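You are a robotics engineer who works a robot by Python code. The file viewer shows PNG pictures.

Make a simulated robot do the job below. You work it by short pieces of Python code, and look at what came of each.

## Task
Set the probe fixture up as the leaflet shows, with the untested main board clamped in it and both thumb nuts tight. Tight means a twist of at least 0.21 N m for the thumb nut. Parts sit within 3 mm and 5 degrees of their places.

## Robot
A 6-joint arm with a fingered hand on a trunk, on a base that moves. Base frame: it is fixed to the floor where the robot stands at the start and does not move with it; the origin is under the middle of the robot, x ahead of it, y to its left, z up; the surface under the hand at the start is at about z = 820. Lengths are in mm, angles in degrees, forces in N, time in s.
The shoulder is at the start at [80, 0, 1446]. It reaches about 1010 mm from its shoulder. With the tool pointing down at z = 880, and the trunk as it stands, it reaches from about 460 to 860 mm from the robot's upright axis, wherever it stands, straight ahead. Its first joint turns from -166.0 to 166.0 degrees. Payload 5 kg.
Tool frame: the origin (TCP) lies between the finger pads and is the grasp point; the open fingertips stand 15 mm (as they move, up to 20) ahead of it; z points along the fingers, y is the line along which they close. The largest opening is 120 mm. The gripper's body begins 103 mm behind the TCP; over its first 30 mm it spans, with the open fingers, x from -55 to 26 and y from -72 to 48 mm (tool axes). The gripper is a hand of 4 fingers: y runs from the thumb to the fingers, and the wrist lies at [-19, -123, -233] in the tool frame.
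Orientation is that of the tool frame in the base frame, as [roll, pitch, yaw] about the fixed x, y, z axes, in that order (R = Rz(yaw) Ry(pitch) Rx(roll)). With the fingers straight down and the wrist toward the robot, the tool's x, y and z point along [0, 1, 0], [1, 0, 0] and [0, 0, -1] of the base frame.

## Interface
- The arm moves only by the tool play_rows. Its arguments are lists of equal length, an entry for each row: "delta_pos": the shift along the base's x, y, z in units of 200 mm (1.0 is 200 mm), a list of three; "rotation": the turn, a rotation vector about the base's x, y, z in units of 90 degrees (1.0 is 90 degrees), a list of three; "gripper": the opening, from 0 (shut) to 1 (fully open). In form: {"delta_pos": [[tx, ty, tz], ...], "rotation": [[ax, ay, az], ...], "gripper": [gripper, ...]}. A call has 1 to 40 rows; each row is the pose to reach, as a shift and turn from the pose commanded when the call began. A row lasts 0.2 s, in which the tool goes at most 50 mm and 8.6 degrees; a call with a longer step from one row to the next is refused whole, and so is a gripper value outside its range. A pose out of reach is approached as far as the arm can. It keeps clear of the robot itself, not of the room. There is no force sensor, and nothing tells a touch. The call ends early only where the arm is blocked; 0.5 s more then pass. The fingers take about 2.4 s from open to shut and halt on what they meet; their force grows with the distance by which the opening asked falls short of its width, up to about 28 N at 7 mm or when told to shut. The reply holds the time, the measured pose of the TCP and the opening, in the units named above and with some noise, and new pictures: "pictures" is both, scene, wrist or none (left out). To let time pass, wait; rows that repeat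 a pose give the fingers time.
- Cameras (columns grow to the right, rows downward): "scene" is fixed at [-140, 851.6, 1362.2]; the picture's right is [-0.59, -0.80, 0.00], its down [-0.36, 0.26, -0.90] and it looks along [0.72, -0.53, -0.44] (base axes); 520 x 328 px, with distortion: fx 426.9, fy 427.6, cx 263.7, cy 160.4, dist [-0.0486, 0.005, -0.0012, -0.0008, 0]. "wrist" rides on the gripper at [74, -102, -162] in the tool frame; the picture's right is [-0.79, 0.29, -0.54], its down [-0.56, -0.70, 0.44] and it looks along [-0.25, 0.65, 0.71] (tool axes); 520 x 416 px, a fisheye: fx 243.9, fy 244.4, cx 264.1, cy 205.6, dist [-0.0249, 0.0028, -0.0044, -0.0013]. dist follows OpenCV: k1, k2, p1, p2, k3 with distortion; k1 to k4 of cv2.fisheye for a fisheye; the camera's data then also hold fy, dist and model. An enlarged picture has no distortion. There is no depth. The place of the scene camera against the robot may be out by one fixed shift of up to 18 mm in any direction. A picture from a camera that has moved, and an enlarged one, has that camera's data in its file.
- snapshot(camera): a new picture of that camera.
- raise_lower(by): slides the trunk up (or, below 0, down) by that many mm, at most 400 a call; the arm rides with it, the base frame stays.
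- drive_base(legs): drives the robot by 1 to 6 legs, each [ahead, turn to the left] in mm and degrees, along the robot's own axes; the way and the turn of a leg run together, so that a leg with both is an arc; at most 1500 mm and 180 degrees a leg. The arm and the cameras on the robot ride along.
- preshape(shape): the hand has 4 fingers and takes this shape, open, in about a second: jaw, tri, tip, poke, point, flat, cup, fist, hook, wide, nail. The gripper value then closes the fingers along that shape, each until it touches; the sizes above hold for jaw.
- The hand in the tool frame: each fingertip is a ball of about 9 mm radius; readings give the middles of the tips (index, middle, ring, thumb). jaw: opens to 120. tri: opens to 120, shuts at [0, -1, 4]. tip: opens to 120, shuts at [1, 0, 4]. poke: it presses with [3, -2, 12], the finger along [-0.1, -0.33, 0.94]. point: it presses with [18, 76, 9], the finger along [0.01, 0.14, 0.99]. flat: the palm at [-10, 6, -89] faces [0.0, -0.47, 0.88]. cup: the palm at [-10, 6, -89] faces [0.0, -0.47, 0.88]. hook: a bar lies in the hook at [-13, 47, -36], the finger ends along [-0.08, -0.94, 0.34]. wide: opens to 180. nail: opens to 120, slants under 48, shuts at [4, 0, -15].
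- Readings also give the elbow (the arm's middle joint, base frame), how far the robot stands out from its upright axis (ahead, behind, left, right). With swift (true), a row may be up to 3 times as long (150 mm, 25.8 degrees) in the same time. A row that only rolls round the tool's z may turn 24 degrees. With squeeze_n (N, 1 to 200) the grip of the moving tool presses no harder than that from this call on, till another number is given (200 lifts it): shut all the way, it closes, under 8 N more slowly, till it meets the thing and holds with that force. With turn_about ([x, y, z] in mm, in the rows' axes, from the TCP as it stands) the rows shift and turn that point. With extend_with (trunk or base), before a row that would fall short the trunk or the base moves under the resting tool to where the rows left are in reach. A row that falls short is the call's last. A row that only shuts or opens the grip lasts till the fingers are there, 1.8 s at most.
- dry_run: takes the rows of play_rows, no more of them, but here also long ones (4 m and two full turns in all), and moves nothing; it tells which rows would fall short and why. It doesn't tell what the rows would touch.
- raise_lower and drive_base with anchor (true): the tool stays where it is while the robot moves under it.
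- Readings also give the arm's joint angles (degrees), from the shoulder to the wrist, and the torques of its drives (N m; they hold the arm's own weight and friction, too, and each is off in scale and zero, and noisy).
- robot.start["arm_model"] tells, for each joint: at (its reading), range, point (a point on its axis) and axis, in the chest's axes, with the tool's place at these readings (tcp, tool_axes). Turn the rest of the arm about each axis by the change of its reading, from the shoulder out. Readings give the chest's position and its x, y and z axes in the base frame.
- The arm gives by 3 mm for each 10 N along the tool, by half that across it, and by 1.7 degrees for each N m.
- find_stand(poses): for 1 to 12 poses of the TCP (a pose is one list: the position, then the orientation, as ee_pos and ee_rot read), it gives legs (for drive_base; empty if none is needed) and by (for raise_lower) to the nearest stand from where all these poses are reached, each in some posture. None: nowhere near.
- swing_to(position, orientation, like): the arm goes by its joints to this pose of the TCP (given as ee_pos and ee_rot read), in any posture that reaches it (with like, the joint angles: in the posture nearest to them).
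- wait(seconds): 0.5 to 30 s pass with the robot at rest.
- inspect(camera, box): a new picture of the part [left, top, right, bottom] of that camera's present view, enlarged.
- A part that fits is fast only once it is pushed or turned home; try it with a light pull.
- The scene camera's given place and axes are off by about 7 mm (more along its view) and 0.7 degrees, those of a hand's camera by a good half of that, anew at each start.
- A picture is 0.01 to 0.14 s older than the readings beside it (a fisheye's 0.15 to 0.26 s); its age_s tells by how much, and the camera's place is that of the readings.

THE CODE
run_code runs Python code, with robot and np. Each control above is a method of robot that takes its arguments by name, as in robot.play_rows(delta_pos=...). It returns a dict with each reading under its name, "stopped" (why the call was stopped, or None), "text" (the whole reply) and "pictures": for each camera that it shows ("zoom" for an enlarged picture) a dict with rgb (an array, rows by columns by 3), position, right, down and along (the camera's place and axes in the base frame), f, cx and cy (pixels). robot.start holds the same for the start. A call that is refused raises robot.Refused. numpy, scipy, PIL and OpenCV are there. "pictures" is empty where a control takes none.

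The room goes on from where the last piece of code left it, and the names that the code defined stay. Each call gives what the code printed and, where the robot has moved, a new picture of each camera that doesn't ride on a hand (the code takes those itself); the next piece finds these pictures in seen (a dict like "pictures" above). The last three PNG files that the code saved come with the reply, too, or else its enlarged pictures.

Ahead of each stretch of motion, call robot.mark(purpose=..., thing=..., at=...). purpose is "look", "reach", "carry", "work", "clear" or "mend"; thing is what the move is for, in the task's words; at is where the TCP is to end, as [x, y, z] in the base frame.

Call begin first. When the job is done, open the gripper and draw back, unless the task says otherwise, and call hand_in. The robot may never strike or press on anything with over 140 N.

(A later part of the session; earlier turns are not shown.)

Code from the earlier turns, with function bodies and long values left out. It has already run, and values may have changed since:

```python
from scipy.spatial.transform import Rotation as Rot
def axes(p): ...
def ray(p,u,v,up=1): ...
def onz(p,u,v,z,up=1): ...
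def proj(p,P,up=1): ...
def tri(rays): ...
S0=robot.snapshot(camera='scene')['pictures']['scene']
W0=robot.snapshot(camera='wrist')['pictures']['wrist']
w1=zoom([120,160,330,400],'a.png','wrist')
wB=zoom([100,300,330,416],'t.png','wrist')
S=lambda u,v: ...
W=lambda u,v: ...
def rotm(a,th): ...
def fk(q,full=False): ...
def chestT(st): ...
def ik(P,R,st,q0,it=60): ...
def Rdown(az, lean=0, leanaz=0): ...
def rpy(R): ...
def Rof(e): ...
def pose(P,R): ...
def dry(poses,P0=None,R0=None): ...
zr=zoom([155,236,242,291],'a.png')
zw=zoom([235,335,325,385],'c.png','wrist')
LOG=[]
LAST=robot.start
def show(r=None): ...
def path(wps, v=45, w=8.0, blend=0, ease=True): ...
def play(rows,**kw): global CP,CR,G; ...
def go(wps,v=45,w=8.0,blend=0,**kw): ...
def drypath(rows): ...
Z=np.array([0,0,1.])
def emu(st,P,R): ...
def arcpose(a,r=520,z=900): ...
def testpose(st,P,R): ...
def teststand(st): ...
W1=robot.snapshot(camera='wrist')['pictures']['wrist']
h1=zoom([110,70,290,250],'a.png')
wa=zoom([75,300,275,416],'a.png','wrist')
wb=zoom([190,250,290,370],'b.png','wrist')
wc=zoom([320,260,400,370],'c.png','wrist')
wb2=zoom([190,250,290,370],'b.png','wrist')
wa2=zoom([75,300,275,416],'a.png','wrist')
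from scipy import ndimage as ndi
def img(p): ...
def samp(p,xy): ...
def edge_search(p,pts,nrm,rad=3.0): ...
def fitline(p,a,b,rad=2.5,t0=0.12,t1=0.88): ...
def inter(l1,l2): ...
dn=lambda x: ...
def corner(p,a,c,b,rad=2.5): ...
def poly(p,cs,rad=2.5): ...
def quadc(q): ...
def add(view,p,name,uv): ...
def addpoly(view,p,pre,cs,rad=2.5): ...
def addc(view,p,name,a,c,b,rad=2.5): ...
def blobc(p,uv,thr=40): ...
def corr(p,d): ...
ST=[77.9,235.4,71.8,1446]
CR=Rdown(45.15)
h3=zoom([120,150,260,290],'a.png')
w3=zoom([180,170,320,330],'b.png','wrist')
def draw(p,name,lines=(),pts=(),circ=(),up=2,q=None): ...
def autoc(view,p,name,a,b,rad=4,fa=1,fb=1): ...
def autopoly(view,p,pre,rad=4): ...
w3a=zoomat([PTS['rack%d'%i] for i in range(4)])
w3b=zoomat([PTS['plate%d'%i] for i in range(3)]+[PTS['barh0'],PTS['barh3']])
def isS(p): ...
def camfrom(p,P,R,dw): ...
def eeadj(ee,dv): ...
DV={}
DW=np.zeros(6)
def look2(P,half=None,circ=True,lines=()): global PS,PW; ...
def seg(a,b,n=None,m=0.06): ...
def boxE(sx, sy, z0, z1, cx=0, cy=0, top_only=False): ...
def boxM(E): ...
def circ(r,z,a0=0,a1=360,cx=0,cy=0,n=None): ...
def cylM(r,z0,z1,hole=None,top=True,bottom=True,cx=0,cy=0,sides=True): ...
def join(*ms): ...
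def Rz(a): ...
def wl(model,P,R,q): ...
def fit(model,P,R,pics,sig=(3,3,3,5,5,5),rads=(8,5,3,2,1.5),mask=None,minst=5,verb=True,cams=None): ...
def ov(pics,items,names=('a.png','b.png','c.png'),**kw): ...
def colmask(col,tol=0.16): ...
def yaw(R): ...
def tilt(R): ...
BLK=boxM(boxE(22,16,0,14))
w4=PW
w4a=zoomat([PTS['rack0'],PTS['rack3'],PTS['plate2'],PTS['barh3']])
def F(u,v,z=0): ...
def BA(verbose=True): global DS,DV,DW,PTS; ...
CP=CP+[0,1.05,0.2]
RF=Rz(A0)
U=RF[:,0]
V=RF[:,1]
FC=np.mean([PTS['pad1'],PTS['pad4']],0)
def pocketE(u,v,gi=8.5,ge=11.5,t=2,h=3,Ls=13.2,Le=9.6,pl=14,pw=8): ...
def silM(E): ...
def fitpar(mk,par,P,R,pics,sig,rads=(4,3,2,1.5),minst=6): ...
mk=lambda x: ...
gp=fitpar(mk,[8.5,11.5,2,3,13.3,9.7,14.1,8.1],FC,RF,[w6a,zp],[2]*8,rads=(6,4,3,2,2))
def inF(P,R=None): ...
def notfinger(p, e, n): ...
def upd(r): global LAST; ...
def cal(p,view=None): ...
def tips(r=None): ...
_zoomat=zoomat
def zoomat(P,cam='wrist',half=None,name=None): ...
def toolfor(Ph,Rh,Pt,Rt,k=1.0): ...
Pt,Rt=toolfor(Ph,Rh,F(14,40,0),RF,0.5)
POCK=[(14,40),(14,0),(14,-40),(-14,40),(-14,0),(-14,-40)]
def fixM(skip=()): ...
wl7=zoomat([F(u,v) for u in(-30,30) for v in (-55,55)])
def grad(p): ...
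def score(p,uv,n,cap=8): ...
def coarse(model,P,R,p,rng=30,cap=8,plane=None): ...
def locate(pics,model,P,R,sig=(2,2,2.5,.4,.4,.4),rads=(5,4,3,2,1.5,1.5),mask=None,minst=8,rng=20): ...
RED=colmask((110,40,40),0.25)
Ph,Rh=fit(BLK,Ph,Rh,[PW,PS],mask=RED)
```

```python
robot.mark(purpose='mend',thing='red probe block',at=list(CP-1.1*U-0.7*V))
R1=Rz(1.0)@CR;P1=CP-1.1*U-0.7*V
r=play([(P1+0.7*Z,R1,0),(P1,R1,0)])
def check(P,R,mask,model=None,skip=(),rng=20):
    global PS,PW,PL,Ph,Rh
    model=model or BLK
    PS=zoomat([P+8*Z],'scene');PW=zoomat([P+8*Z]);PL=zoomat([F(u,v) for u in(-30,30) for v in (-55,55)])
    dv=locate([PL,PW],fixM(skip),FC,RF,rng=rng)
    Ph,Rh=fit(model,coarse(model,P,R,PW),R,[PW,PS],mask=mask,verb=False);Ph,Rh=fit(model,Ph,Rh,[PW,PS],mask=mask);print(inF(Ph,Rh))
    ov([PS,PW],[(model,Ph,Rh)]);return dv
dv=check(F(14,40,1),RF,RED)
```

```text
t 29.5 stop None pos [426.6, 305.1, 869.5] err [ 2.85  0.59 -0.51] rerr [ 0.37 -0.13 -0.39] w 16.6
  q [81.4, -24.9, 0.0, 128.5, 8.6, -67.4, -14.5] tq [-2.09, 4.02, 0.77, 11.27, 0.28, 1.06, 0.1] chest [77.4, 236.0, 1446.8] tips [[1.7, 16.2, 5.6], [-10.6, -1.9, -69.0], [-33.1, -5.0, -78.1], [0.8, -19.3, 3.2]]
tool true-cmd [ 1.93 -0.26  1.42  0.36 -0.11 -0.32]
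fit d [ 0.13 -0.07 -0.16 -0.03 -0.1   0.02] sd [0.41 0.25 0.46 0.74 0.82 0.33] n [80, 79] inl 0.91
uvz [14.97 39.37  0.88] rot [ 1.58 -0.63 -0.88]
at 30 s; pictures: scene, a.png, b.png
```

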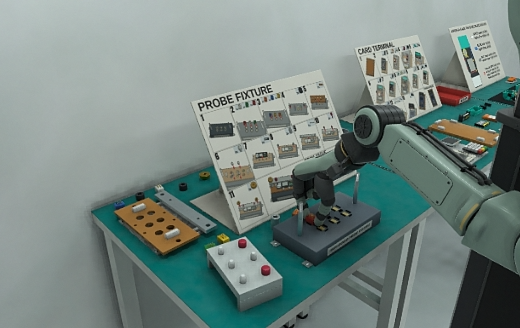

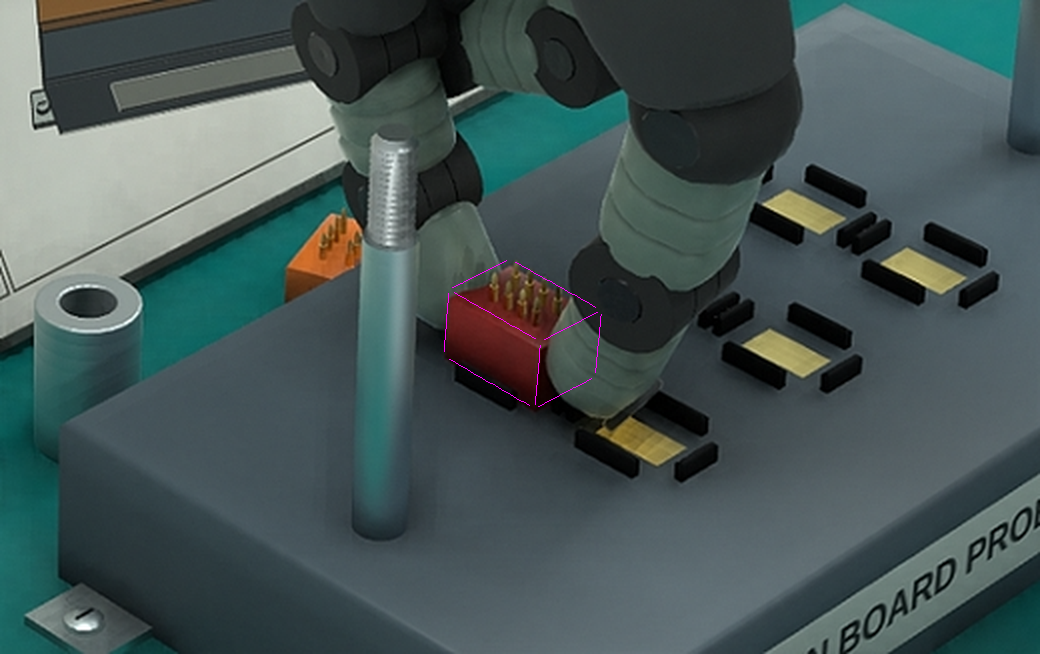

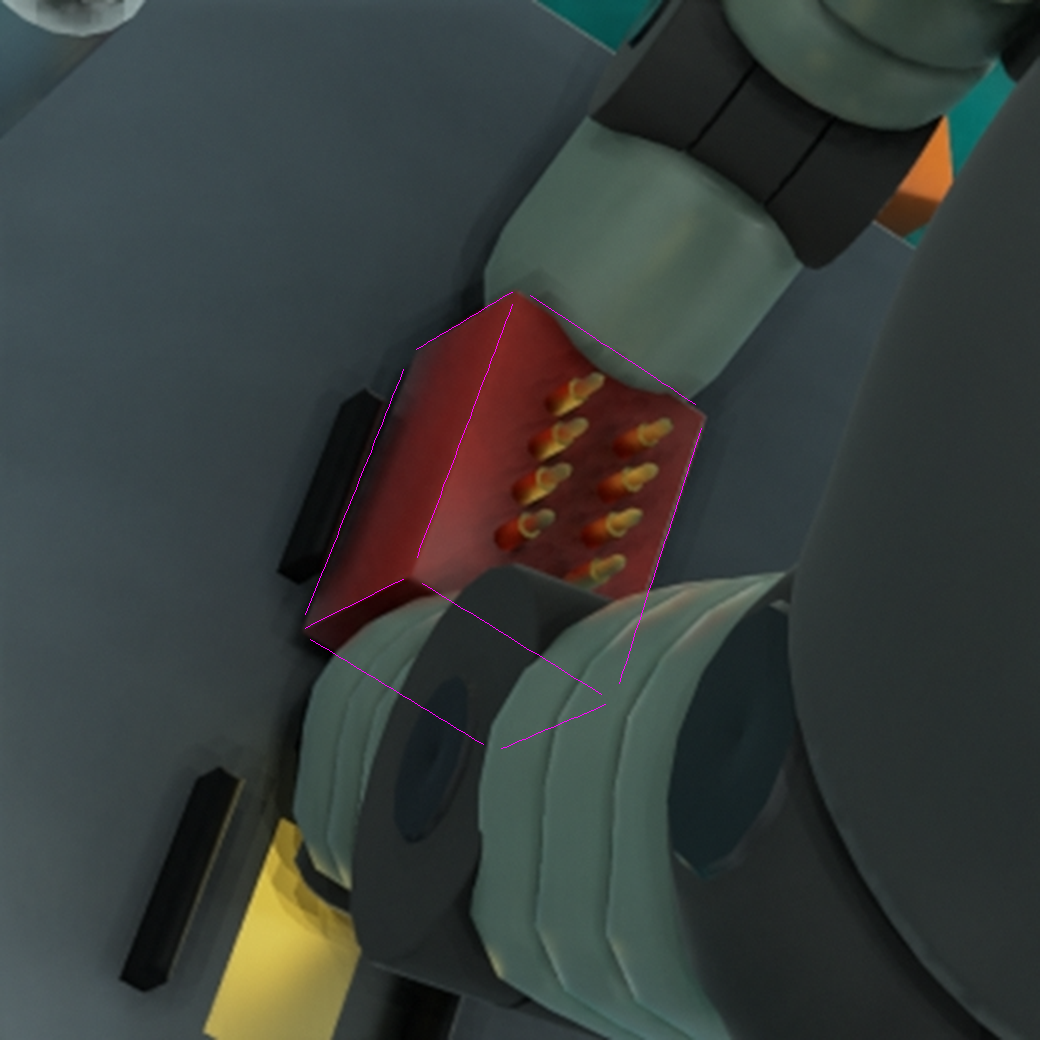

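```python
robot.mark(purpose='work',thing='red probe block',at=list(CP-2*Z))
P1=CP-0.3*U
r=play([(P1-1*Z,CR,0),(P1-2*Z,CR,0)])
dv=check(F(14,40,0),RF,RED)
```

```text
t 30.2 stop None pos [426.1, 305.3, 869.4] err [2.65 0.82 1.39] rerr [ 0.37 -0.23 -0.39] w 16.7
  q [81.2, -25.0, 0.0, 128.4, 8.6, -67.1, -14.4] tq [-1.37, 2.75, 0.44, 9.04, 0.17, 0.66, 0.06] chest [76.7, 235.4, 1446.4] tips [[1.7, 16.2, 5.6], [-10.6, -1.9, -69.0], [-33.1, -5.0, -78.1], [0.8, -19.3, 3.2]]
tool true-cmd [ 1.92  0.08  1.55  0.27 -0.12 -0.22]
fit d [-0.    0.   -0.02  0.05  0.03 -0.01] sd [0.31 0.19 0.34 0.64 0.73 0.3 ] n [78, 79] inl 0.9
uvz [14.26 39.9  -0.55] rot [ 1.08  0.28 -1.33]
at 30 s; pictures: scene, a.png, b.png
```

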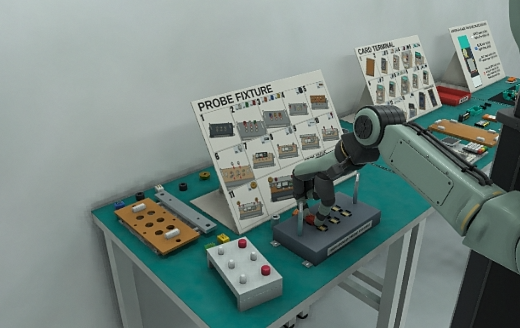

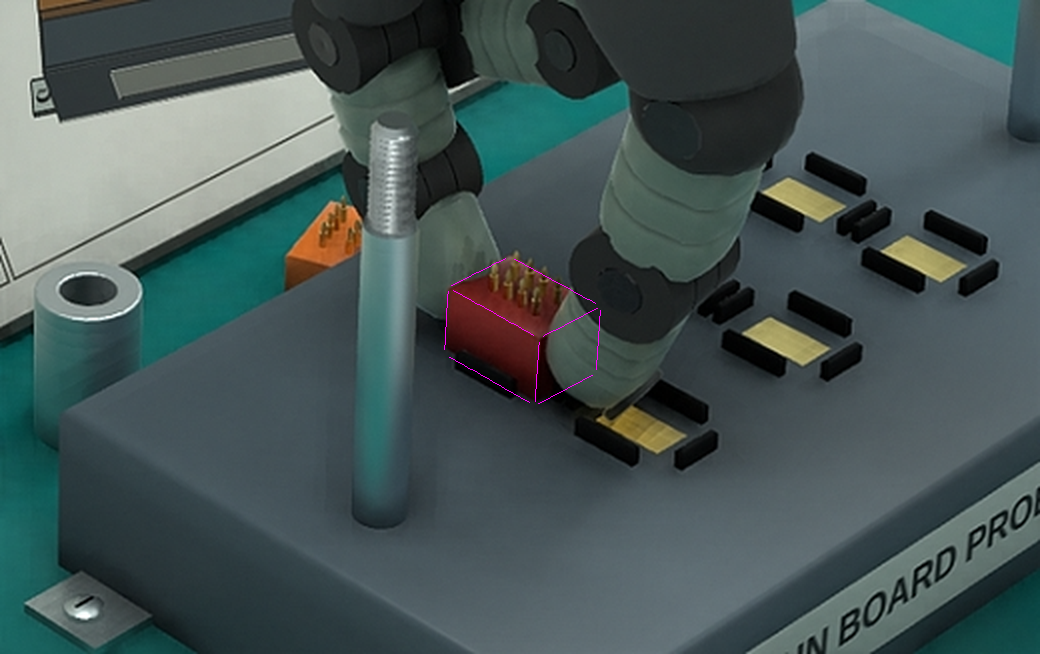

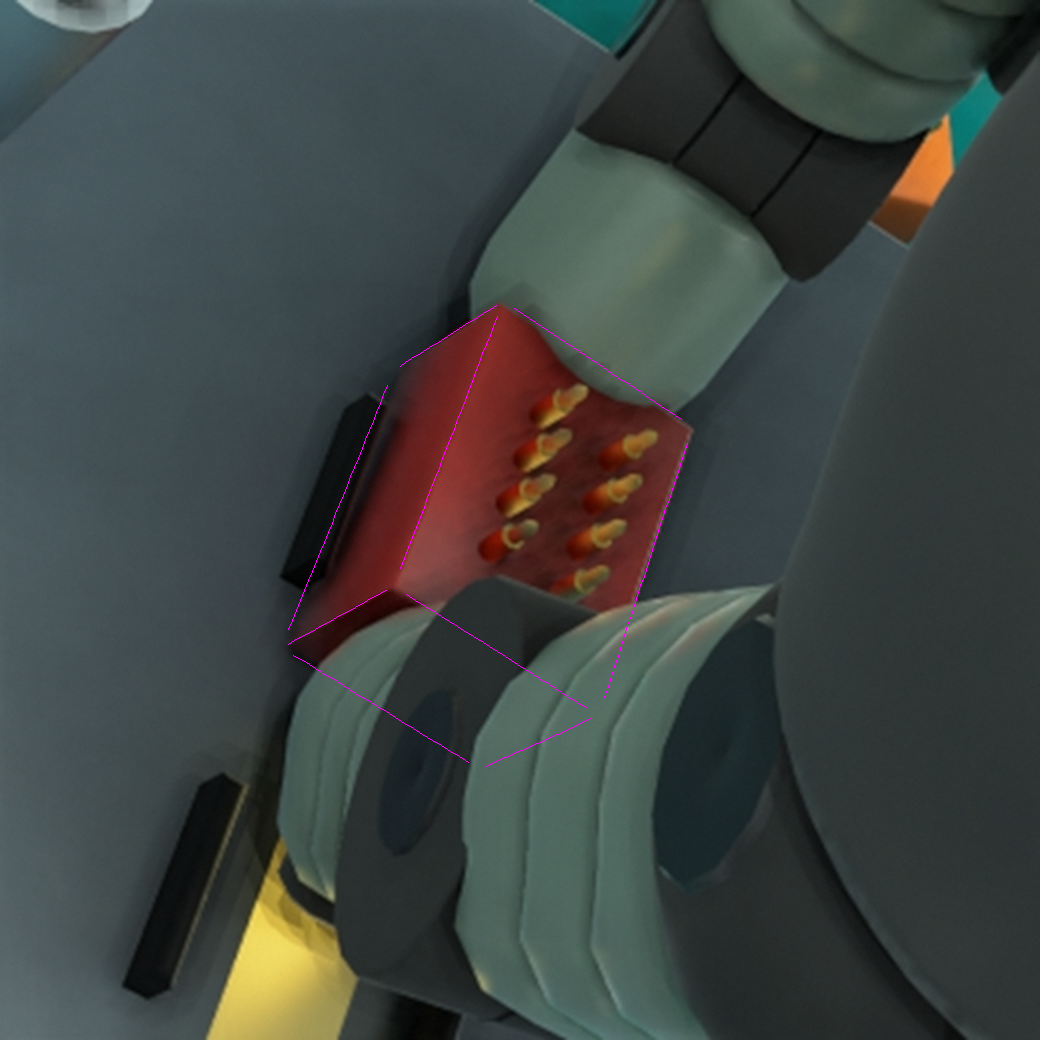

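```python
for ps,v in (([W0,w1,zw],'W0'),([wa,wb,wc],'W1'),([wa2,wb2],'W2'),([w3,w3a,w3b],'W3'),([w4,w4a],'W4')):
    for p in ps: p['dv']=DV[v]
ZT=821.3
def init(p,uv,z): return onz(cal(p),*uv,z,2)
def blockfrom(p,cs):
    c=np.array([init(p,uv,ZT+14) for uv in cs]);d=c[1]-c[0];return np.r_[c.mean(0)[:2],ZT],Rz(np.degrees(np.arctan2(d[1],d[0])))
Pgn,Rgn=blockfrom(wb,[(466,558),(477,704),(559,687),(548,547)]);Pgn,Rgn=fit(BLK,Pgn,Rgn,[wb,wb2,w4a,zr],sig=(2,2,1,.01,.01,3),mask=colmask((30,100,45),0.25));print('green',Pgn,yaw(Rgn))
Pye,Rye=blockfrom(wb,[(574,812),(668,735),(705,827),(608,912)]);Pye,Rye=fit(BLK,Pye,Rye,[wb,wb2,w4a],sig=(2,2,1,.01,.01,3),mask=colmask((140,120,15),0.25));print('yellow',Pye,yaw(Rye))
ov([wb,w4a,zr],[(BLK,Pgn,Rgn),(BLK,Pye,Rye)])
```

```text
fit d [-0.15  0.17  0.31  0.    0.   -0.78] sd [0.11 0.06 0.24 0.01 0.01 0.41] n [147, 114, 142, 92] inl 0.98
green [506.71 507.35 821.61] -105.41605237245568
fit d [-0.42  0.33  0.57  0.    0.   -0.97] sd [0.13 0.05 0.25 0.01 0.01 0.27] n [127, 126, 160] inl 1.0
yellow [518.09 469.92 821.87] 4.111971240291997
at 30 s; pictures: a.png, b.png, c.png
```

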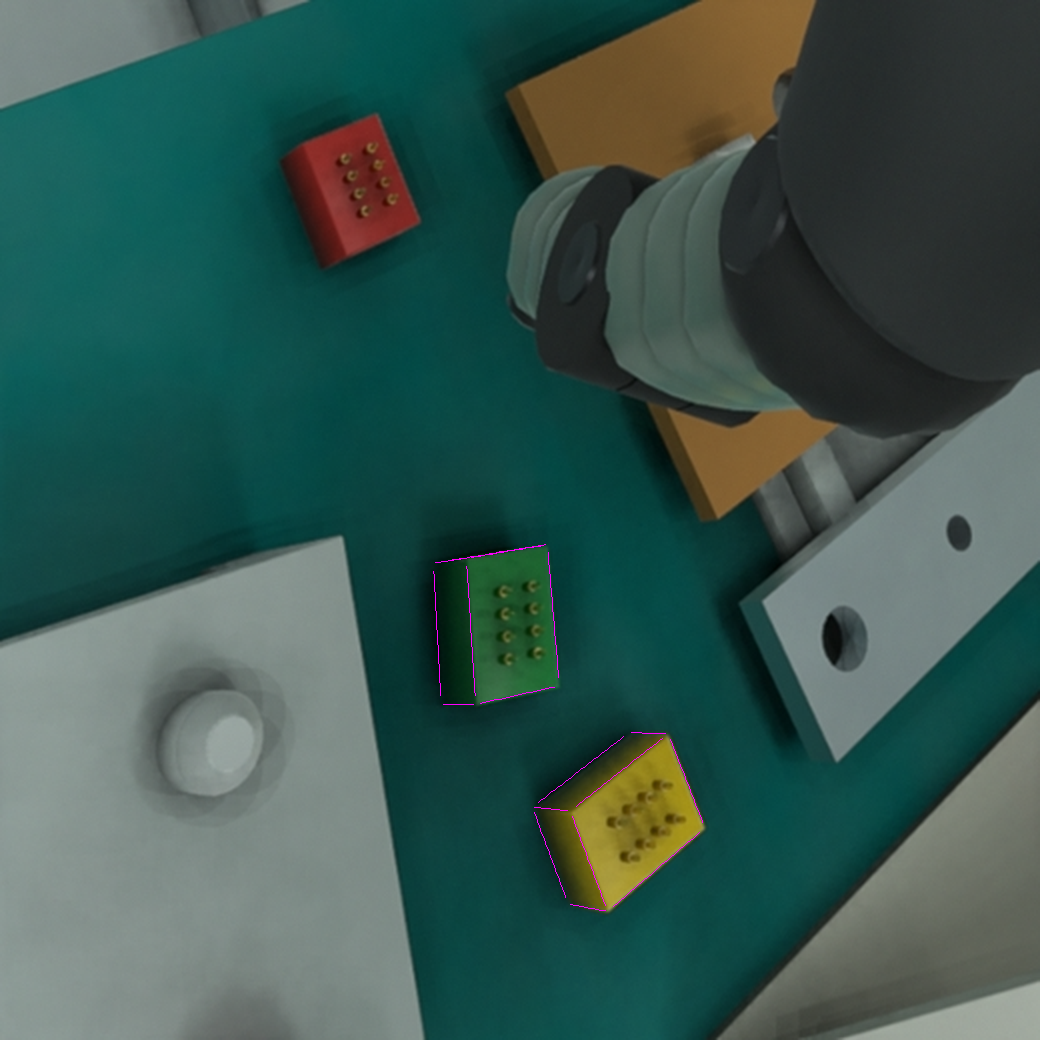

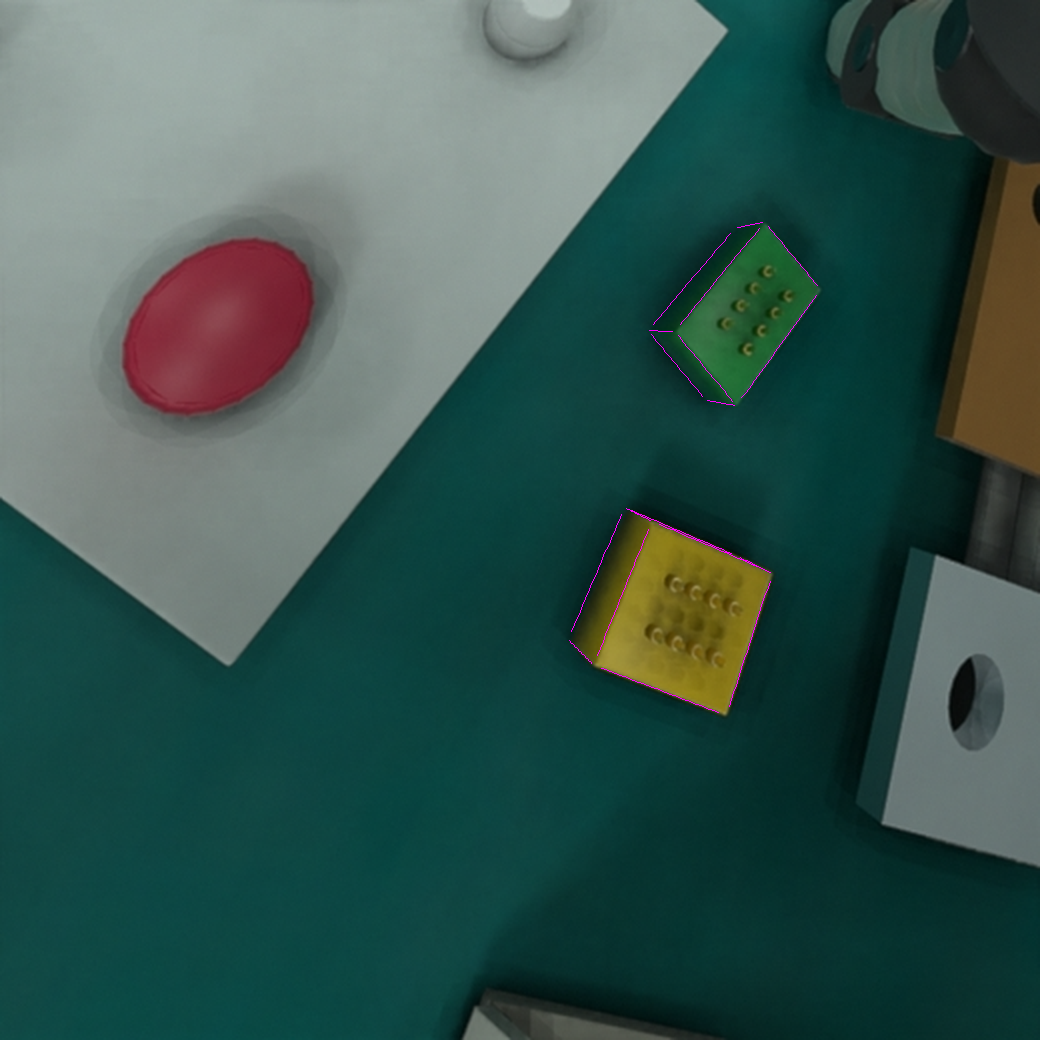

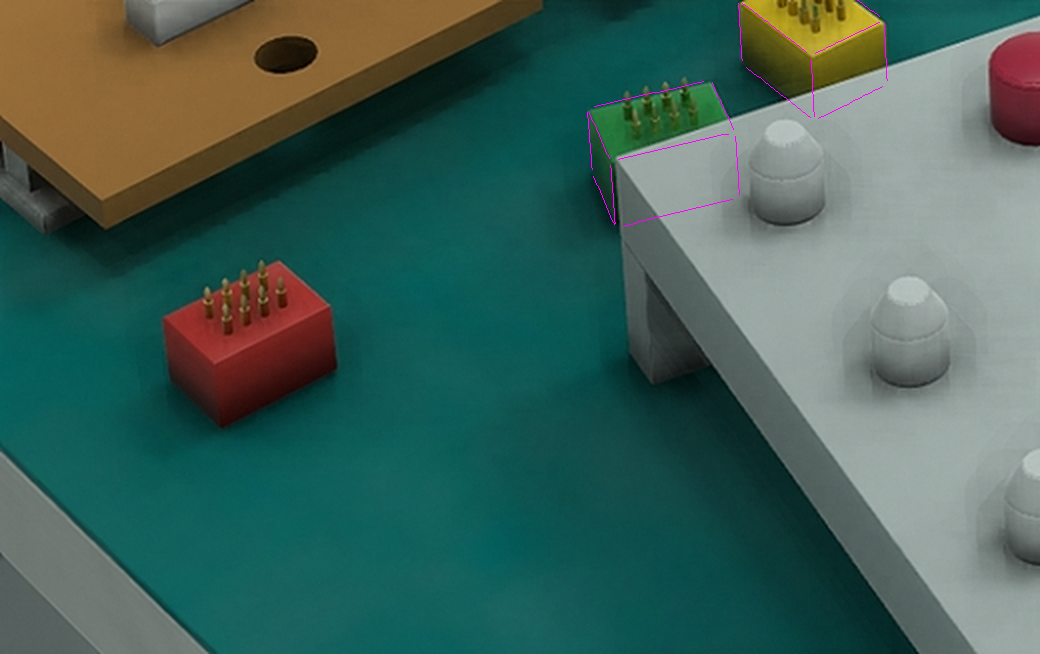

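```python
E3=eeadj(w3['ee'],DV['W3']);E1=eeadj(wa['ee'],DV['W1'])
def ontool(p,uv,E,x):
    o,d=ray(cal(p),*uv,2);o=E[1].T@(o-E[0]);d=E[1].T@d;return o+d*(x-o[0])/d[0]
for k,uv,x in (('iDIP',(368,478),11),('iPIP',(348,423),14),('iMCP',(352,295),12),('tIP',(535,380),12),('tMCP',(545,290),14),('tbase',(517,185),8),('mDIP',(425,370),-1),('cam',(768,32),74)):
    print(k,ontool(h3,uv,E3,x))
def tri2(a,b):
    rs=[]
    for p,uv,E in (a,b):
        o,d=ray(cal(p),*uv,2);rs.append((E[1].T@(o-E[0]),E[1].T@d))
    return tri(rs)
for k,a,b in (('iDIP',(368,478),(325,493)),('iPIP',(348,423),(305,443)),('tIP',(535,380),(497,493)),('mDIP',(425,370),(412,436)),('cam',(768,32),(590,255)),('iMCP',(352,295),(312,345))): print(k,tri2((h3,a,E3),(h1,b,E1)))
# leaflet corners
qS=cal(S0)
for k,uv in {'leafL':(600,587),'leafR':(893,433),'leafbackL':(475,502),'BL':(227,528),'backedge':(530,418),'front':(700,818),'seam':(1119,481),'left':(527,819)}.items(): print(k,inF(onz(qS,*uv,ZT,2.5)))
vL=(RF.T@(onz(qS,600,587,ZT,2.5)-FC))[1];vR=(RF.T@(onz(qS,893,433,ZT,2.5)-FC))[1]
for uv,vv in (((476,256),vL),((800,173),vR)):
    o,d=ray(qS,*uv,2.5);t=(vv-V@(o-FC))/(V@d);print('leaf top',inF(o+t*d),o+t*d)
print('wall foot',inF(onz(cal(wB),420,135,0,2)),inF(onz(cal(wB),680,245,0,2)),inF(onz(cal(W1),315,330,0,2)),inF(onz(cal(W1),373,503,0,2)))
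```

```text
iDIP [ 11.    40.24 -12.73]
iPIP [ 14.    46.46 -43.26]
iMCP [ 12.    36.94 -94.93]
tIP [ 12.   -36.4  -22.49]
tMCP [ 14.   -43.57 -63.4 ]
tbase [   8.    -38.83 -110.74]
mDIP [ -1.     4.87 -40.06]
cam [  74.   -113.26 -175.57]
iDIP (array([ 16.35,  42.71, -17.3 ]), [0.18805468281177132, 0.1880546828117616])
iPIP (array([ 18.09,  48.27, -46.19]), [0.15309049706806385, 0.15309049706808578])
tIP (array([  5.07, -40.41, -17.42]), [0.34501851570788944, 0.34501851570782033])
mDIP (array([ -3.64,   3.72, -39.73]), [1.332263495075308, 1.3322634950752015])
cam (array([  75.82, -111.79, -176.69]), [0.028750890196962503, 0.028750890196986772])
iMCP (array([ 16.14,  38.87, -97.82]), [0.09456481285486211, 0.09456481285497806])
leafL uvz [121.62 150.04 -33.49]
leafR uvz [ 122.98 -273.91  -33.49]
leafbackL uvz [315.29 149.27 -33.49]
BL uvz [435.71 350.95 -33.49]
backedge uvz [428.68  -1.54 -33.49]
front uvz [-120.65  267.04  -33.49]
seam uvz [-101.14 -355.61  -33.49]
left uvz [-44.65 350.48 -33.49]
leaf top uvz [276.11 150.04 228.22] [ 674.82  441.93 1083.01]
leaf top uvz [ 276.42 -273.91  229.69] [ 718.29   20.22 1084.48]
wall foot uvz [ 426.68 1042.26 -854.79] uvz [ 433.78  354.7  -854.79] uvz [ 443.72 1034.18 -854.79] uvz [ 433.62  516.15 -854.79]
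at 30 s; pictures: none, as the robot has not moved
```

```python
def hand(w):
    a=w/2+9;k=min(1,max(0,(w-40)/80))
    C=[((0,a,4.5),(4,a+12*(1-k),-15),9,11),((4,a+12*(1-k),-15),(7,min(a+18,47+12*k),-45),11,12),((7,min(a+18,47+12*k),-45),(8,38,-96),12,14),
       ((0,-a,4),(0,-a-10*(1-k),-19),10,13),((0,-a-10*(1-k),-19),(0,-46-12*k,-62),13,16),((0,-46-12*k,-62),(0,-40,-110),16,22)]
    for x,dz in ((-13,0),(-35,-5)): C+=[((x,38,-98),(x,42,-45+dz),13,12),((x,42,-45+dz),(x,4,-40+dz),12,11),((x,4,-40+dz),(x+2,-4,-62+dz),11,9)]
    for x in (5,-15,-38): C.append(((x,34,-100),(x,-45,-145),17,22))
    C+=[((-19,-60,-155),(-19,-123,-233),38,46),((0,-85,-170),(76,-112,-177),10,10),((76,-112,-177),(76,-112,-177),28,28)]
    S_=[]
    for p,q,r0,r1 in C:
        for t in np.linspace(0,1,5): S_.append(np.r_[np.array(p)*(1-t)+np.array(q)*t,r0*(1-t)+r1*t])
    return np.array(S_)
def dbox(P,c,h,R=np.eye(3)):
    d=np.abs((P-c)@R)-h;return np.linalg.norm(np.maximum(d,0),axis=1)+np.minimum(d.max(1),0)
la=np.arctan2(263,154);RL=np.array([[np.cos(la),0,-np.sin(la)],[0,1,0],[np.sin(la),0,np.cos(la)]])
UW=438
RK=np.mean([PTS['rack%d'%i] for i in range(4)],0);RKR=Rz(-7.03)
def obst(Pw):
    P=(Pw-FC)@RF;o={}
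    o['leaf']=dbox(P,np.array([201,-62,97]),np.array([153,212,3]),RL);o['wall']=UW-P[:,0]
    o['leafsup']=dbox(P,np.array([250,-62,60]),np.array([60,40,95]))
    for n,v in (('postL',92.2),('postR',-92.2)): o[n]=np.hypot(np.hypot(P[:,0],P[:,1]-v),np.maximum(P[:,2]-78,0))-4.5
    o['base']=dbox(P,np.array([0,0,-17]),np.array([60,110,17]));o['rack']=dbox(Pw,RK-[0,0,20],np.array([70,42,20]),RKR);o['table']=Pw[:,2]-ZT
    return o
def clear(rows,st=None,q=None,verb=True):
    st=st or ST;q=np.array(LAST['joint angles'] if q is None else q,float);best={};C=chestT(st);qs=[];emax=0
    for i,(P,R,g) in enumerate(rows):
        q,e=ik(P,R,st,q);qs.append(q.copy());emax=max(emax,e);H=hand(max(g*120,10));S_=np.c_[H[:,:3]@R.T+P,H[:,3]]
        T,pts,_,_=fk(q,True);el=C[:3,:3]@pts[2]+C[:3,3];wr=P+R@np.array([-19,-123,-233]);sh=C[:3,:3]@pts[1]+C[:3,3]
        A=[np.r_[el*(1-t)+wr*t,78*(1-t)+48*t] for t in np.linspace(0,1,12)]+[np.r_[el*(1-t)+sh*t,78] for t in np.linspace(0,1,6)];S_=np.vstack([S_,A])
        for k,d in obst(S_[:,:3]).items():
            m=(d-S_[:,3]);j=m.argmin()
            if k not in best or m[j]<best[k][0]: best[k]=(round(float(m[j]),1),i,int(j))
    qs=np.array(qs)
    if verb: print('clear',{k:v for k,v in best.items() if v[0]<30},'ikerr',round(emax,4),'qend',q.round(),'J6 min',qs[:,5].min().round())
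    return best,qs,emax
Rg=Rdown(74.6,10,74.6-90);Pg=Pgn+[0,0,14.2]+1.5*Rg[:,1]+0.8*Rg[:,0]
Pg=Pgn+[0,0,10.2]-Rg@np.array([0,-1.5,4.2])
robot.mark(purpose='clear',thing='red probe block',at=list(CP+[0,0,40]))
r=play([(CP+[0.8,0,1.5],CR,30/120)])
robot.mark(purpose='reach',thing='green probe block',at=list(Pg))
rows=path([(CP+[0,0,25],CR,30/120,20),(CP+[0,0,95],CR,30/120),((470,420,965),Rdown(50,5,-15),30/120),(Pg+[0,0,75],Rg,30/120),(Pg+[0,0,26],Rg,30/120,30)],blend=0.7);print(len(rows),drypath(rows));b=clear(rows+[(Pg,Rg,0.25)])
```

```text
t 30.9 stop None pos [425.8, 304.3, 870.5] err [ 1.55 -0.18  0.99] rerr [ 0.37 -0.23 -0.39] w 18.2
  q [81.3, -25.0, 0.0, 128.5, 8.6, -67.3, -14.5] tq [-1.93, 2.72, 0.73, 10.16, 0.35, 0.92, 0.14] chest [76.9, 235.6, 1446.3] tips [[1.6, 17.9, 4.9], [-10.6, -1.9, -69.0], [-33.1, -5.0, -78.1], [1.0, -20.9, 3.8]]
15 every row is in reach
clear {'postL': (19.5, 5, 15), 'base': (9.8, 0, 15), 'rack': (13.1, 15, 21), 'table': (0.7, 15, 15)} ikerr 0.0 qend [ 58.  -3.   0. 104.  28. -76. -65.] J6 min -92.0
at 31 s; pictures: scene
```

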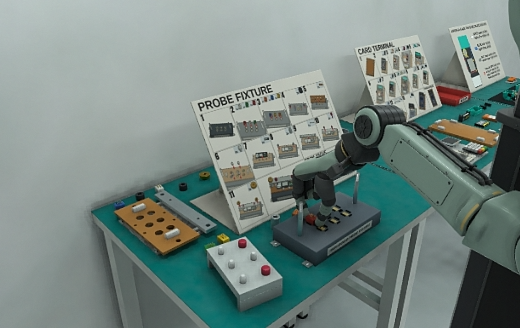

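```python
r=play(rows)
GRN=colmask((30,100,45),0.25);YEL=colmask((140,120,15),0.25)
PW=zoomat([Pgn+7*Z,Pye+7*Z]);PS=zoomat([F(14,40,8)],'scene')
loose=lambda cam:[L@Rgn.T+Pgn for L in BLK(Rgn.T@(cam-Pgn))]+[L@Rye.T+Pye for L in BLK(Rye.T@(cam-Pye))]
dv=locate([PW],loose,np.zeros(3),np.eye(3),sig=(2,2,.5,.1,.1,.1))
Ph,Rh=fit(BLK,F(14,40,0),RF,[PS],sig=(.5,.5,2,2,2,2),mask=RED);print('red',inF(Ph,Rh))
ov([PS,PW],[(BLK,Pgn,Rgn),(BLK,Pye,Rye),(BLK,Ph,Rh)])
```

```text
t 34.6 stop None pos [507.0, 507.4, 861.7] err [ 0.6  -1.59 -0.24] rerr [0.49 0.28 0.07] w 30.1
  q [58.7, -2.0, 0.0, 108.0, 28.5, -80.1, -63.3] tq [-1.47, 12.79, 0.69, 11.23, 1.17, 0.76, 0.13] chest [76.7, 235.7, 1446.0] tips [[0.9, 23.4, 5.2], [-11.2, -4.1, -56.1], [-32.5, -9.5, -65.7], [-0.6, -24.6, 4.6]]
tool true-cmd [ 2.76 -0.55  1.63 -0.01  0.    0.01]
fit d [-0.13 -0.13 -0.23  0.64  0.34 -0.9 ] sd [0.37 0.36 0.36 0.76 0.67 1.09] n [135] inl 0.96
red uvz [13.86 39.88 -0.23] rot [ 0.67  0.28 -0.9 ]
at 35 s; pictures: scene, a.png, b.png
```

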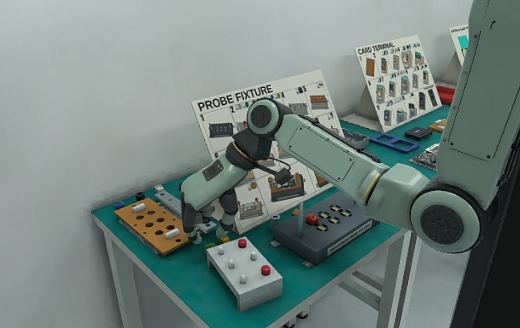

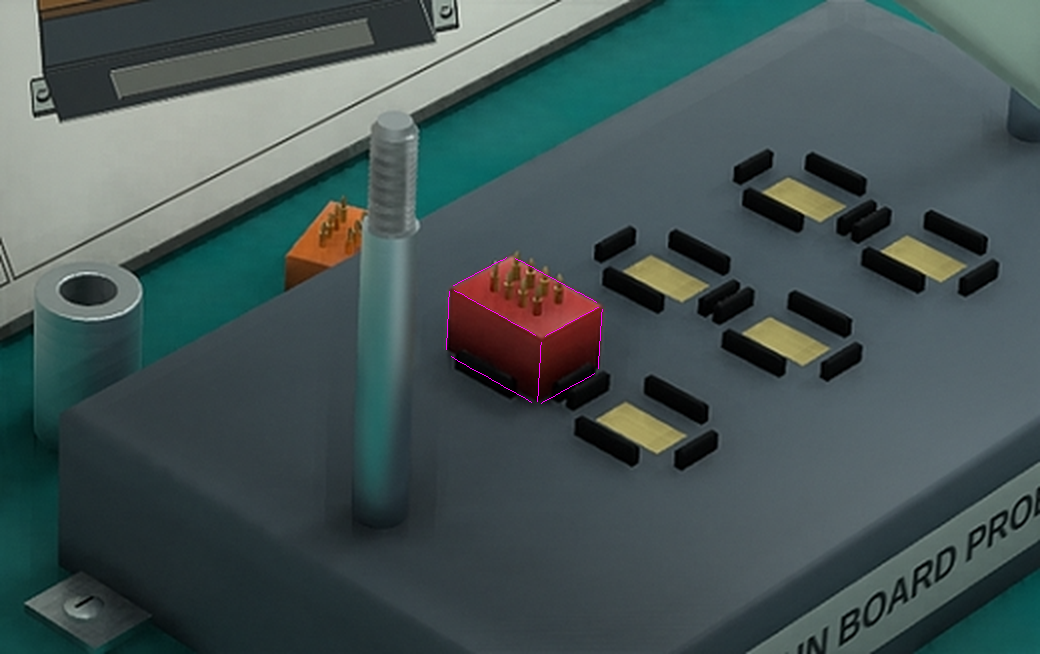

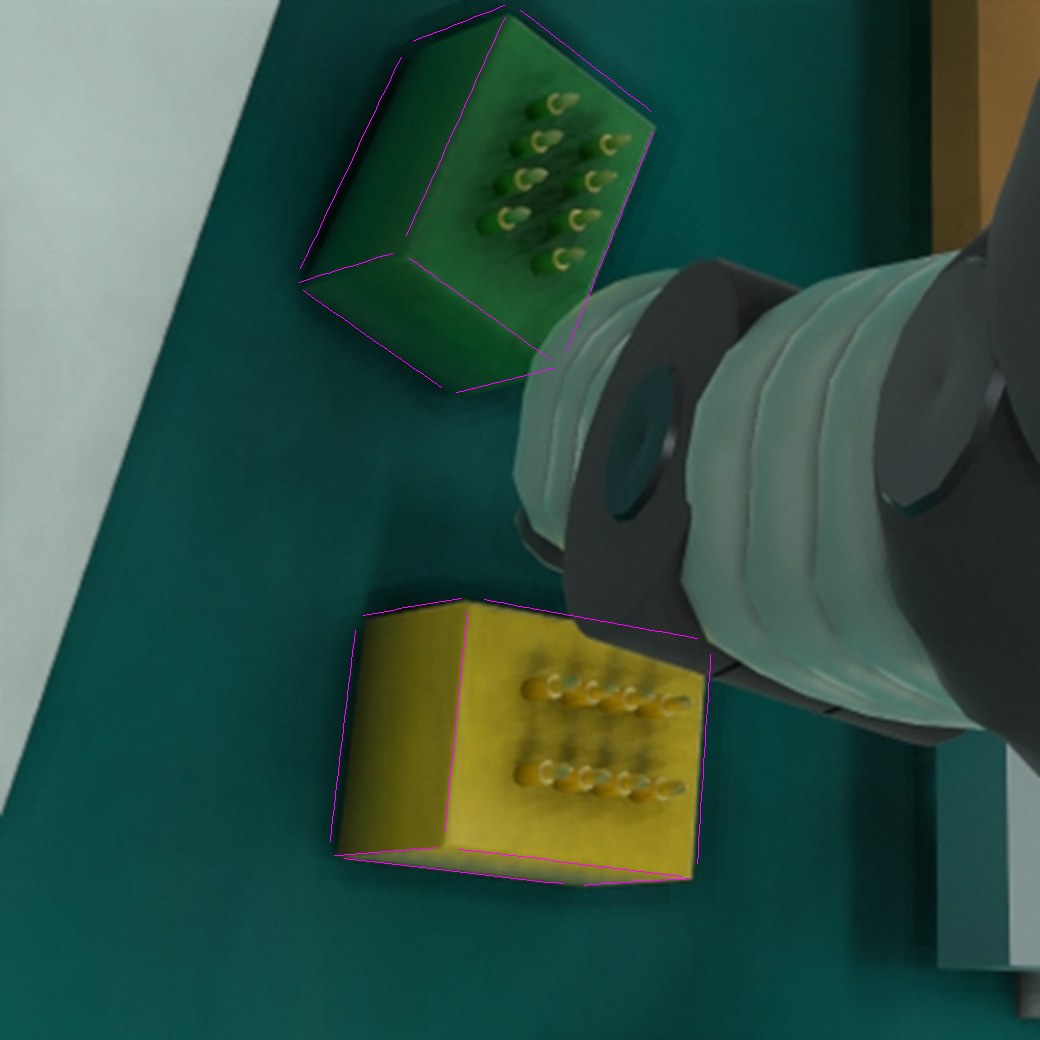

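```python
def fit(model,P,R,pics,sig=(3,3,3,5,5,5),rads=(8,5,3,2,1.5),mask=None,minst=5,verb=True,cams=None,x0=None):
    global FITQ
    P=np.array(P,float);x=np.zeros(6) if x0 is None else np.array(x0,float);sig=np.array(sig,float);qs=cams or [cal(p) for p in pics]
    ps=lambda x:(P+x[:3],Rot.from_rotvec(np.radians(x[3:])).as_matrix()@R)
    for rad in rads:
        D=[];Pc,Rc=ps(x)
        for p,q in zip(pics,qs):
            Ls=model(Rc.T@(q['position']-Pc));M=np.vstack(Ls);uv=[proj(q,L@Rc.T+Pc) for L in Ls];t=np.vstack([np.gradient(u,axis=0) for u in uv]);uv=np.vstack(uv)
            t/=np.linalg.norm(t,axis=1)[:,None]+1e-9;n=np.c_[-t[:,1],t[:,0]];H,Wd=p['rgb'].shape[:2]
            ins=(uv[:,0]>3)&(uv[:,1]>3)&(uv[:,0]<Wd-4)&(uv[:,1]<H-4)&(((M@Rc.T+Pc)-q['position'])@q['along']>20);M,uv,n=M[ins],uv[ins],n[ins]
            if len(M)==0: D.append((q,M,uv,n,np.zeros(0)));continue
            e,st=edge_search(p,uv,n,rad);ok=(st>minst)
            gx,gy=grad(p);ix=np.clip(np.rint(e).astype(int),0,[Wd-1,H-1]);a=gx[ix[:,1],ix[:,0]];b=gy[ix[:,1],ix[:,0]]
            ok&=np.linalg.norm(a*n[:,:1]+b*n[:,1:],axis=1)>2*np.linalg.norm(-a*n[:,1:]+b*n[:,:1],axis=1)
            if mask is not None: ok&=mask(p,e,n)
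            D.append((q,M[ok],e[ok],n[ok],np.sqrt(np.minimum(st[ok],25)/25)))
        def res(x):
            Pc,Rc=ps(x);return np.concatenate([w*np.sum((proj(q,M@Rc.T+Pc)-e)*n,1) if len(M) else np.zeros(0) for q,M,e,n,w in D])
        for k in range(4):
            r0=res(x);J=np.array([(res(x+1e-3*np.eye(6)[i])-r0)/1e-3 for i in range(6)]).T;c=max(0.6,rad/3);w=1/(1+(r0/c)**2)**2/4
            Hh=J.T@(J*w[:,None])+np.diag(1/sig**2);x=x-np.linalg.solve(Hh,J.T@(w*r0)+x/sig**2)
    r0=res(x);FITQ='sd %s n %s inl %.2f'%(np.sqrt(np.diag(np.linalg.inv(Hh))),[len(d[1]) for d in D],np.mean(np.abs(r0)<0.8))
    if verb: print('fit d',x,FITQ)
    return ps(x)
def locate(pics,model,P=np.zeros(3),R=np.eye(3),sig=(2,2,2.5,.4,.4,.4),rads=(6,5,4,3,2,1.5,1.5),mask=None,minst=8,rng=20,also=()):
    for p in pics: cal(p);p.pop('dv',None)
    Pe,Re=pics[0]['ee'];q=cal(pics[0]);H,Wd=pics[0]['rgb'].shape[:2]
    def vis(cam):
        out=[]
        for L in model(cam):
            uv=proj(q,L@R.T+P);k=(uv[:,0]>0)&(uv[:,1]>0)&(uv[:,0]<Wd)&(uv[:,1]<H)
            if k.sum()>2: out.append(L[k])
        return out
    sh=coarse(vis,P,R,pics[0],rng)-P if rng else np.zeros(3)
    m=lambda cam:[L-R.T@(Pe-P) for L in model(cam+R.T@(Pe-P))]
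    P2,R2=fit(m,Pe,R,pics,sig=sig,rads=rads,mask=mask,minst=minst,verb=False,x0=np.r_[sh,0,0,0]);D=R2@R.T
    Pt=Pe+D.T@(Pe-P2);dv=np.r_[Pt-Pe,Rot.from_matrix(D.T).as_rotvec(degrees=True)]
    for p in list(pics)+list(also): cal(p);p['dv']=dv
    print('tool true-cmd',dv,FITQ);return dv
def placed(m,P,R): return lambda cam:[L@R.T+P for L in m(R.T@(cam-P))]
def quadM(pre): 
    Ls=[seg(PTS[pre+str(i)],PTS[pre+str((i+1)%4)],n=60) for i in range(4)];return lambda cam:Ls
BLKT=boxM(boxE(22,16,0,14,top_only=True))
WORLD={'rack':quadM('rack'),'plate':quadM('plate'),'green':placed(BLKT,Pgn,Rgn),'yellow':placed(BLKT,Pye,Rye),'fix':placed(fixM((0,)),FC,RF)}
def WM(*k): return join(*[WORLD[x] for x in (k or WORLD)])
PL=zoomat([PTS['rack0'],PTS['rack3'],PTS['plate2'],PTS['barh3']],half=2.2)
dv=locate([PW,PL],WM('rack','plate','green','yellow'))
I3=np.eye(3);O3=np.zeros(3)
ov([PL,PW],[(WM(),O3,I3)])
```

```text
tool true-cmd [ 1.39 -0.95  3.9   0.19  0.21  0.21] sd [0.18 0.09 0.27 0.13 0.08 0.07] n [166, 249] inl 0.96
at 35 s; pictures: a.png, b.png
```

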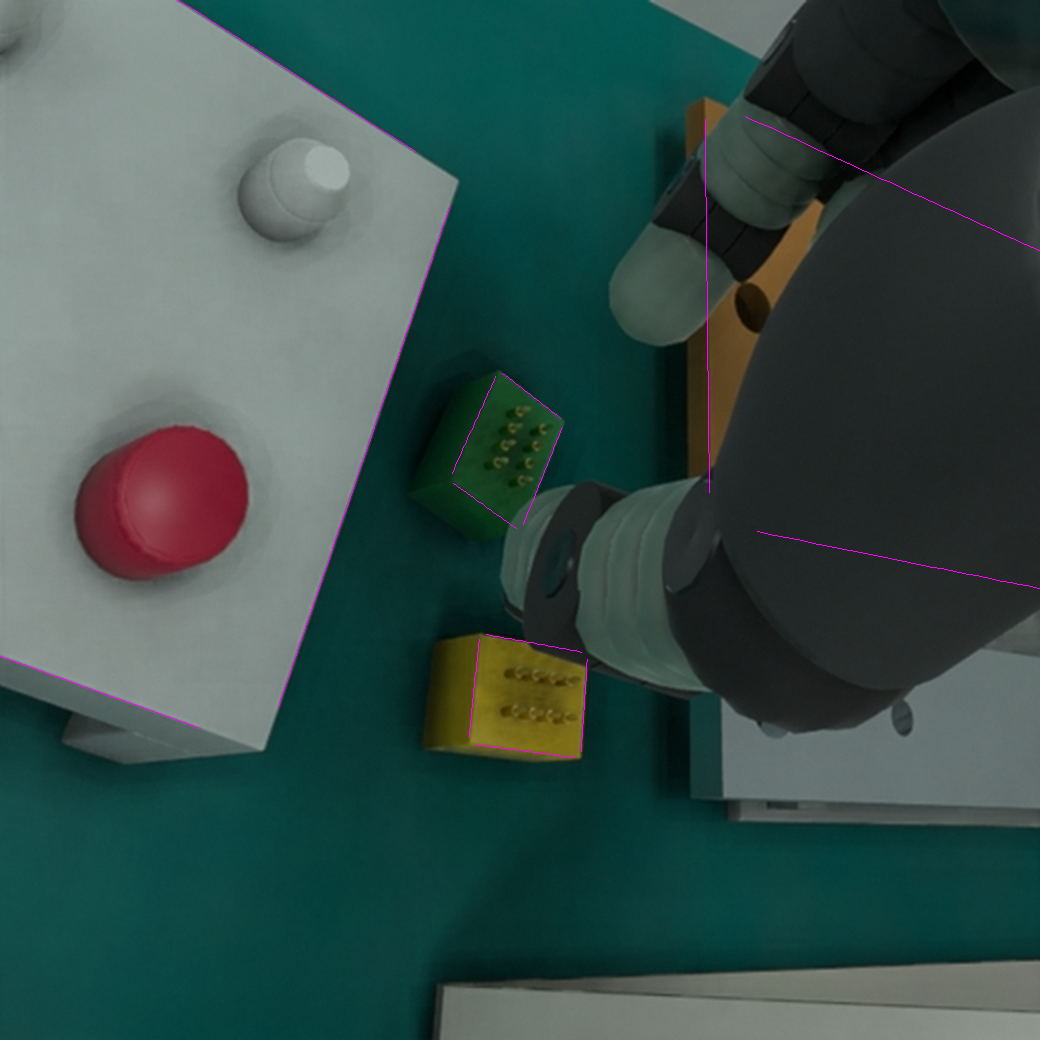

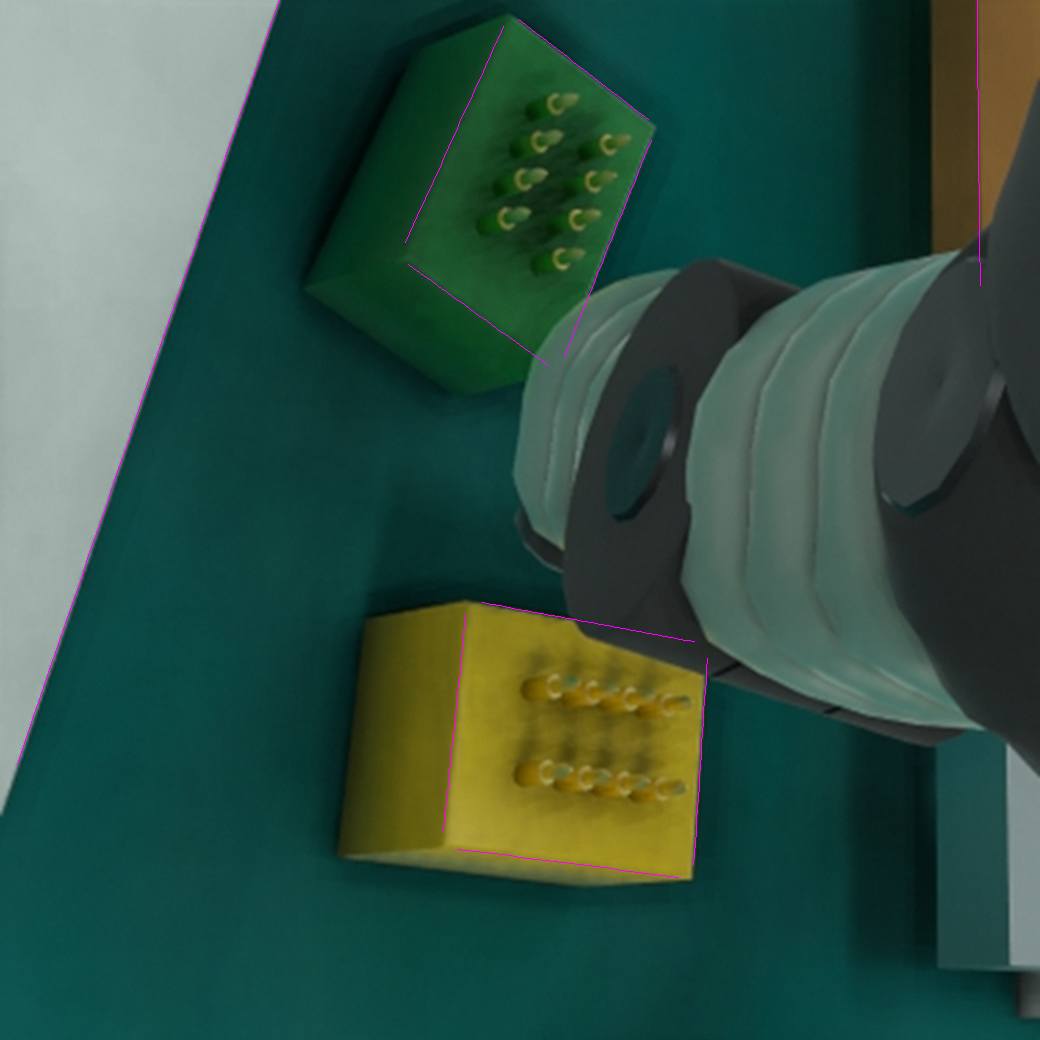

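```python
print(PW['age_s'],PL['age_s'],PW['position'],PL['position'])
r=robot.wait(seconds=0.5);upd(r);show()
PW=zoomat([Pgn+7*Z,Pye+7*Z]);PL=zoomat([PTS['rack0'],PTS['rack3'],PTS['plate2'],PTS['barh3']],half=2.2);print(PW['position'])
dv=locate([PW,PL],WM('rack','plate','green','yellow'))
T=tips();PS=zoomat([T[0],T[3]],'scene');draw(PS,'a.png',circ=[(T[0],9),(T[3],9)]);PW2=zoomat([T[0],T[3]]);draw(PW2,'b.png',circ=[(T[0],9),(T[3],9)])
```

```text
0.215 0.215 [ 385.9  435.3 1008.1] [ 385.9  435.3 1008.1]
t 35.1 stop None pos [506.8, 507.2, 862.0] err [ 0.4  -1.79  0.06] rerr [0.46 0.18 0.07] w 30.1
  q [58.7, -2.0, 0.0, 108.1, 28.5, -80.0, -63.3] tq [-1.89, 12.85, 0.63, 11.05, 1.1, 0.68, 0.19] chest [76.6, 235.7, 1446.0] tips [[0.9, 23.4, 5.2], [-11.2, -4.1, -56.1], [-32.5, -9.5, -65.7], [-0.6, -24.6, 4.6]]
[ 385.5  435.1 1008.2]
tool true-cmd [ 0.84 -1.46  0.92  0.24  0.06  0.09] sd [0.19 0.11 0.29 0.13 0.08 0.07] n [137, 236] inl 0.97
at 35 s; pictures: scene, a.png, b.png
```

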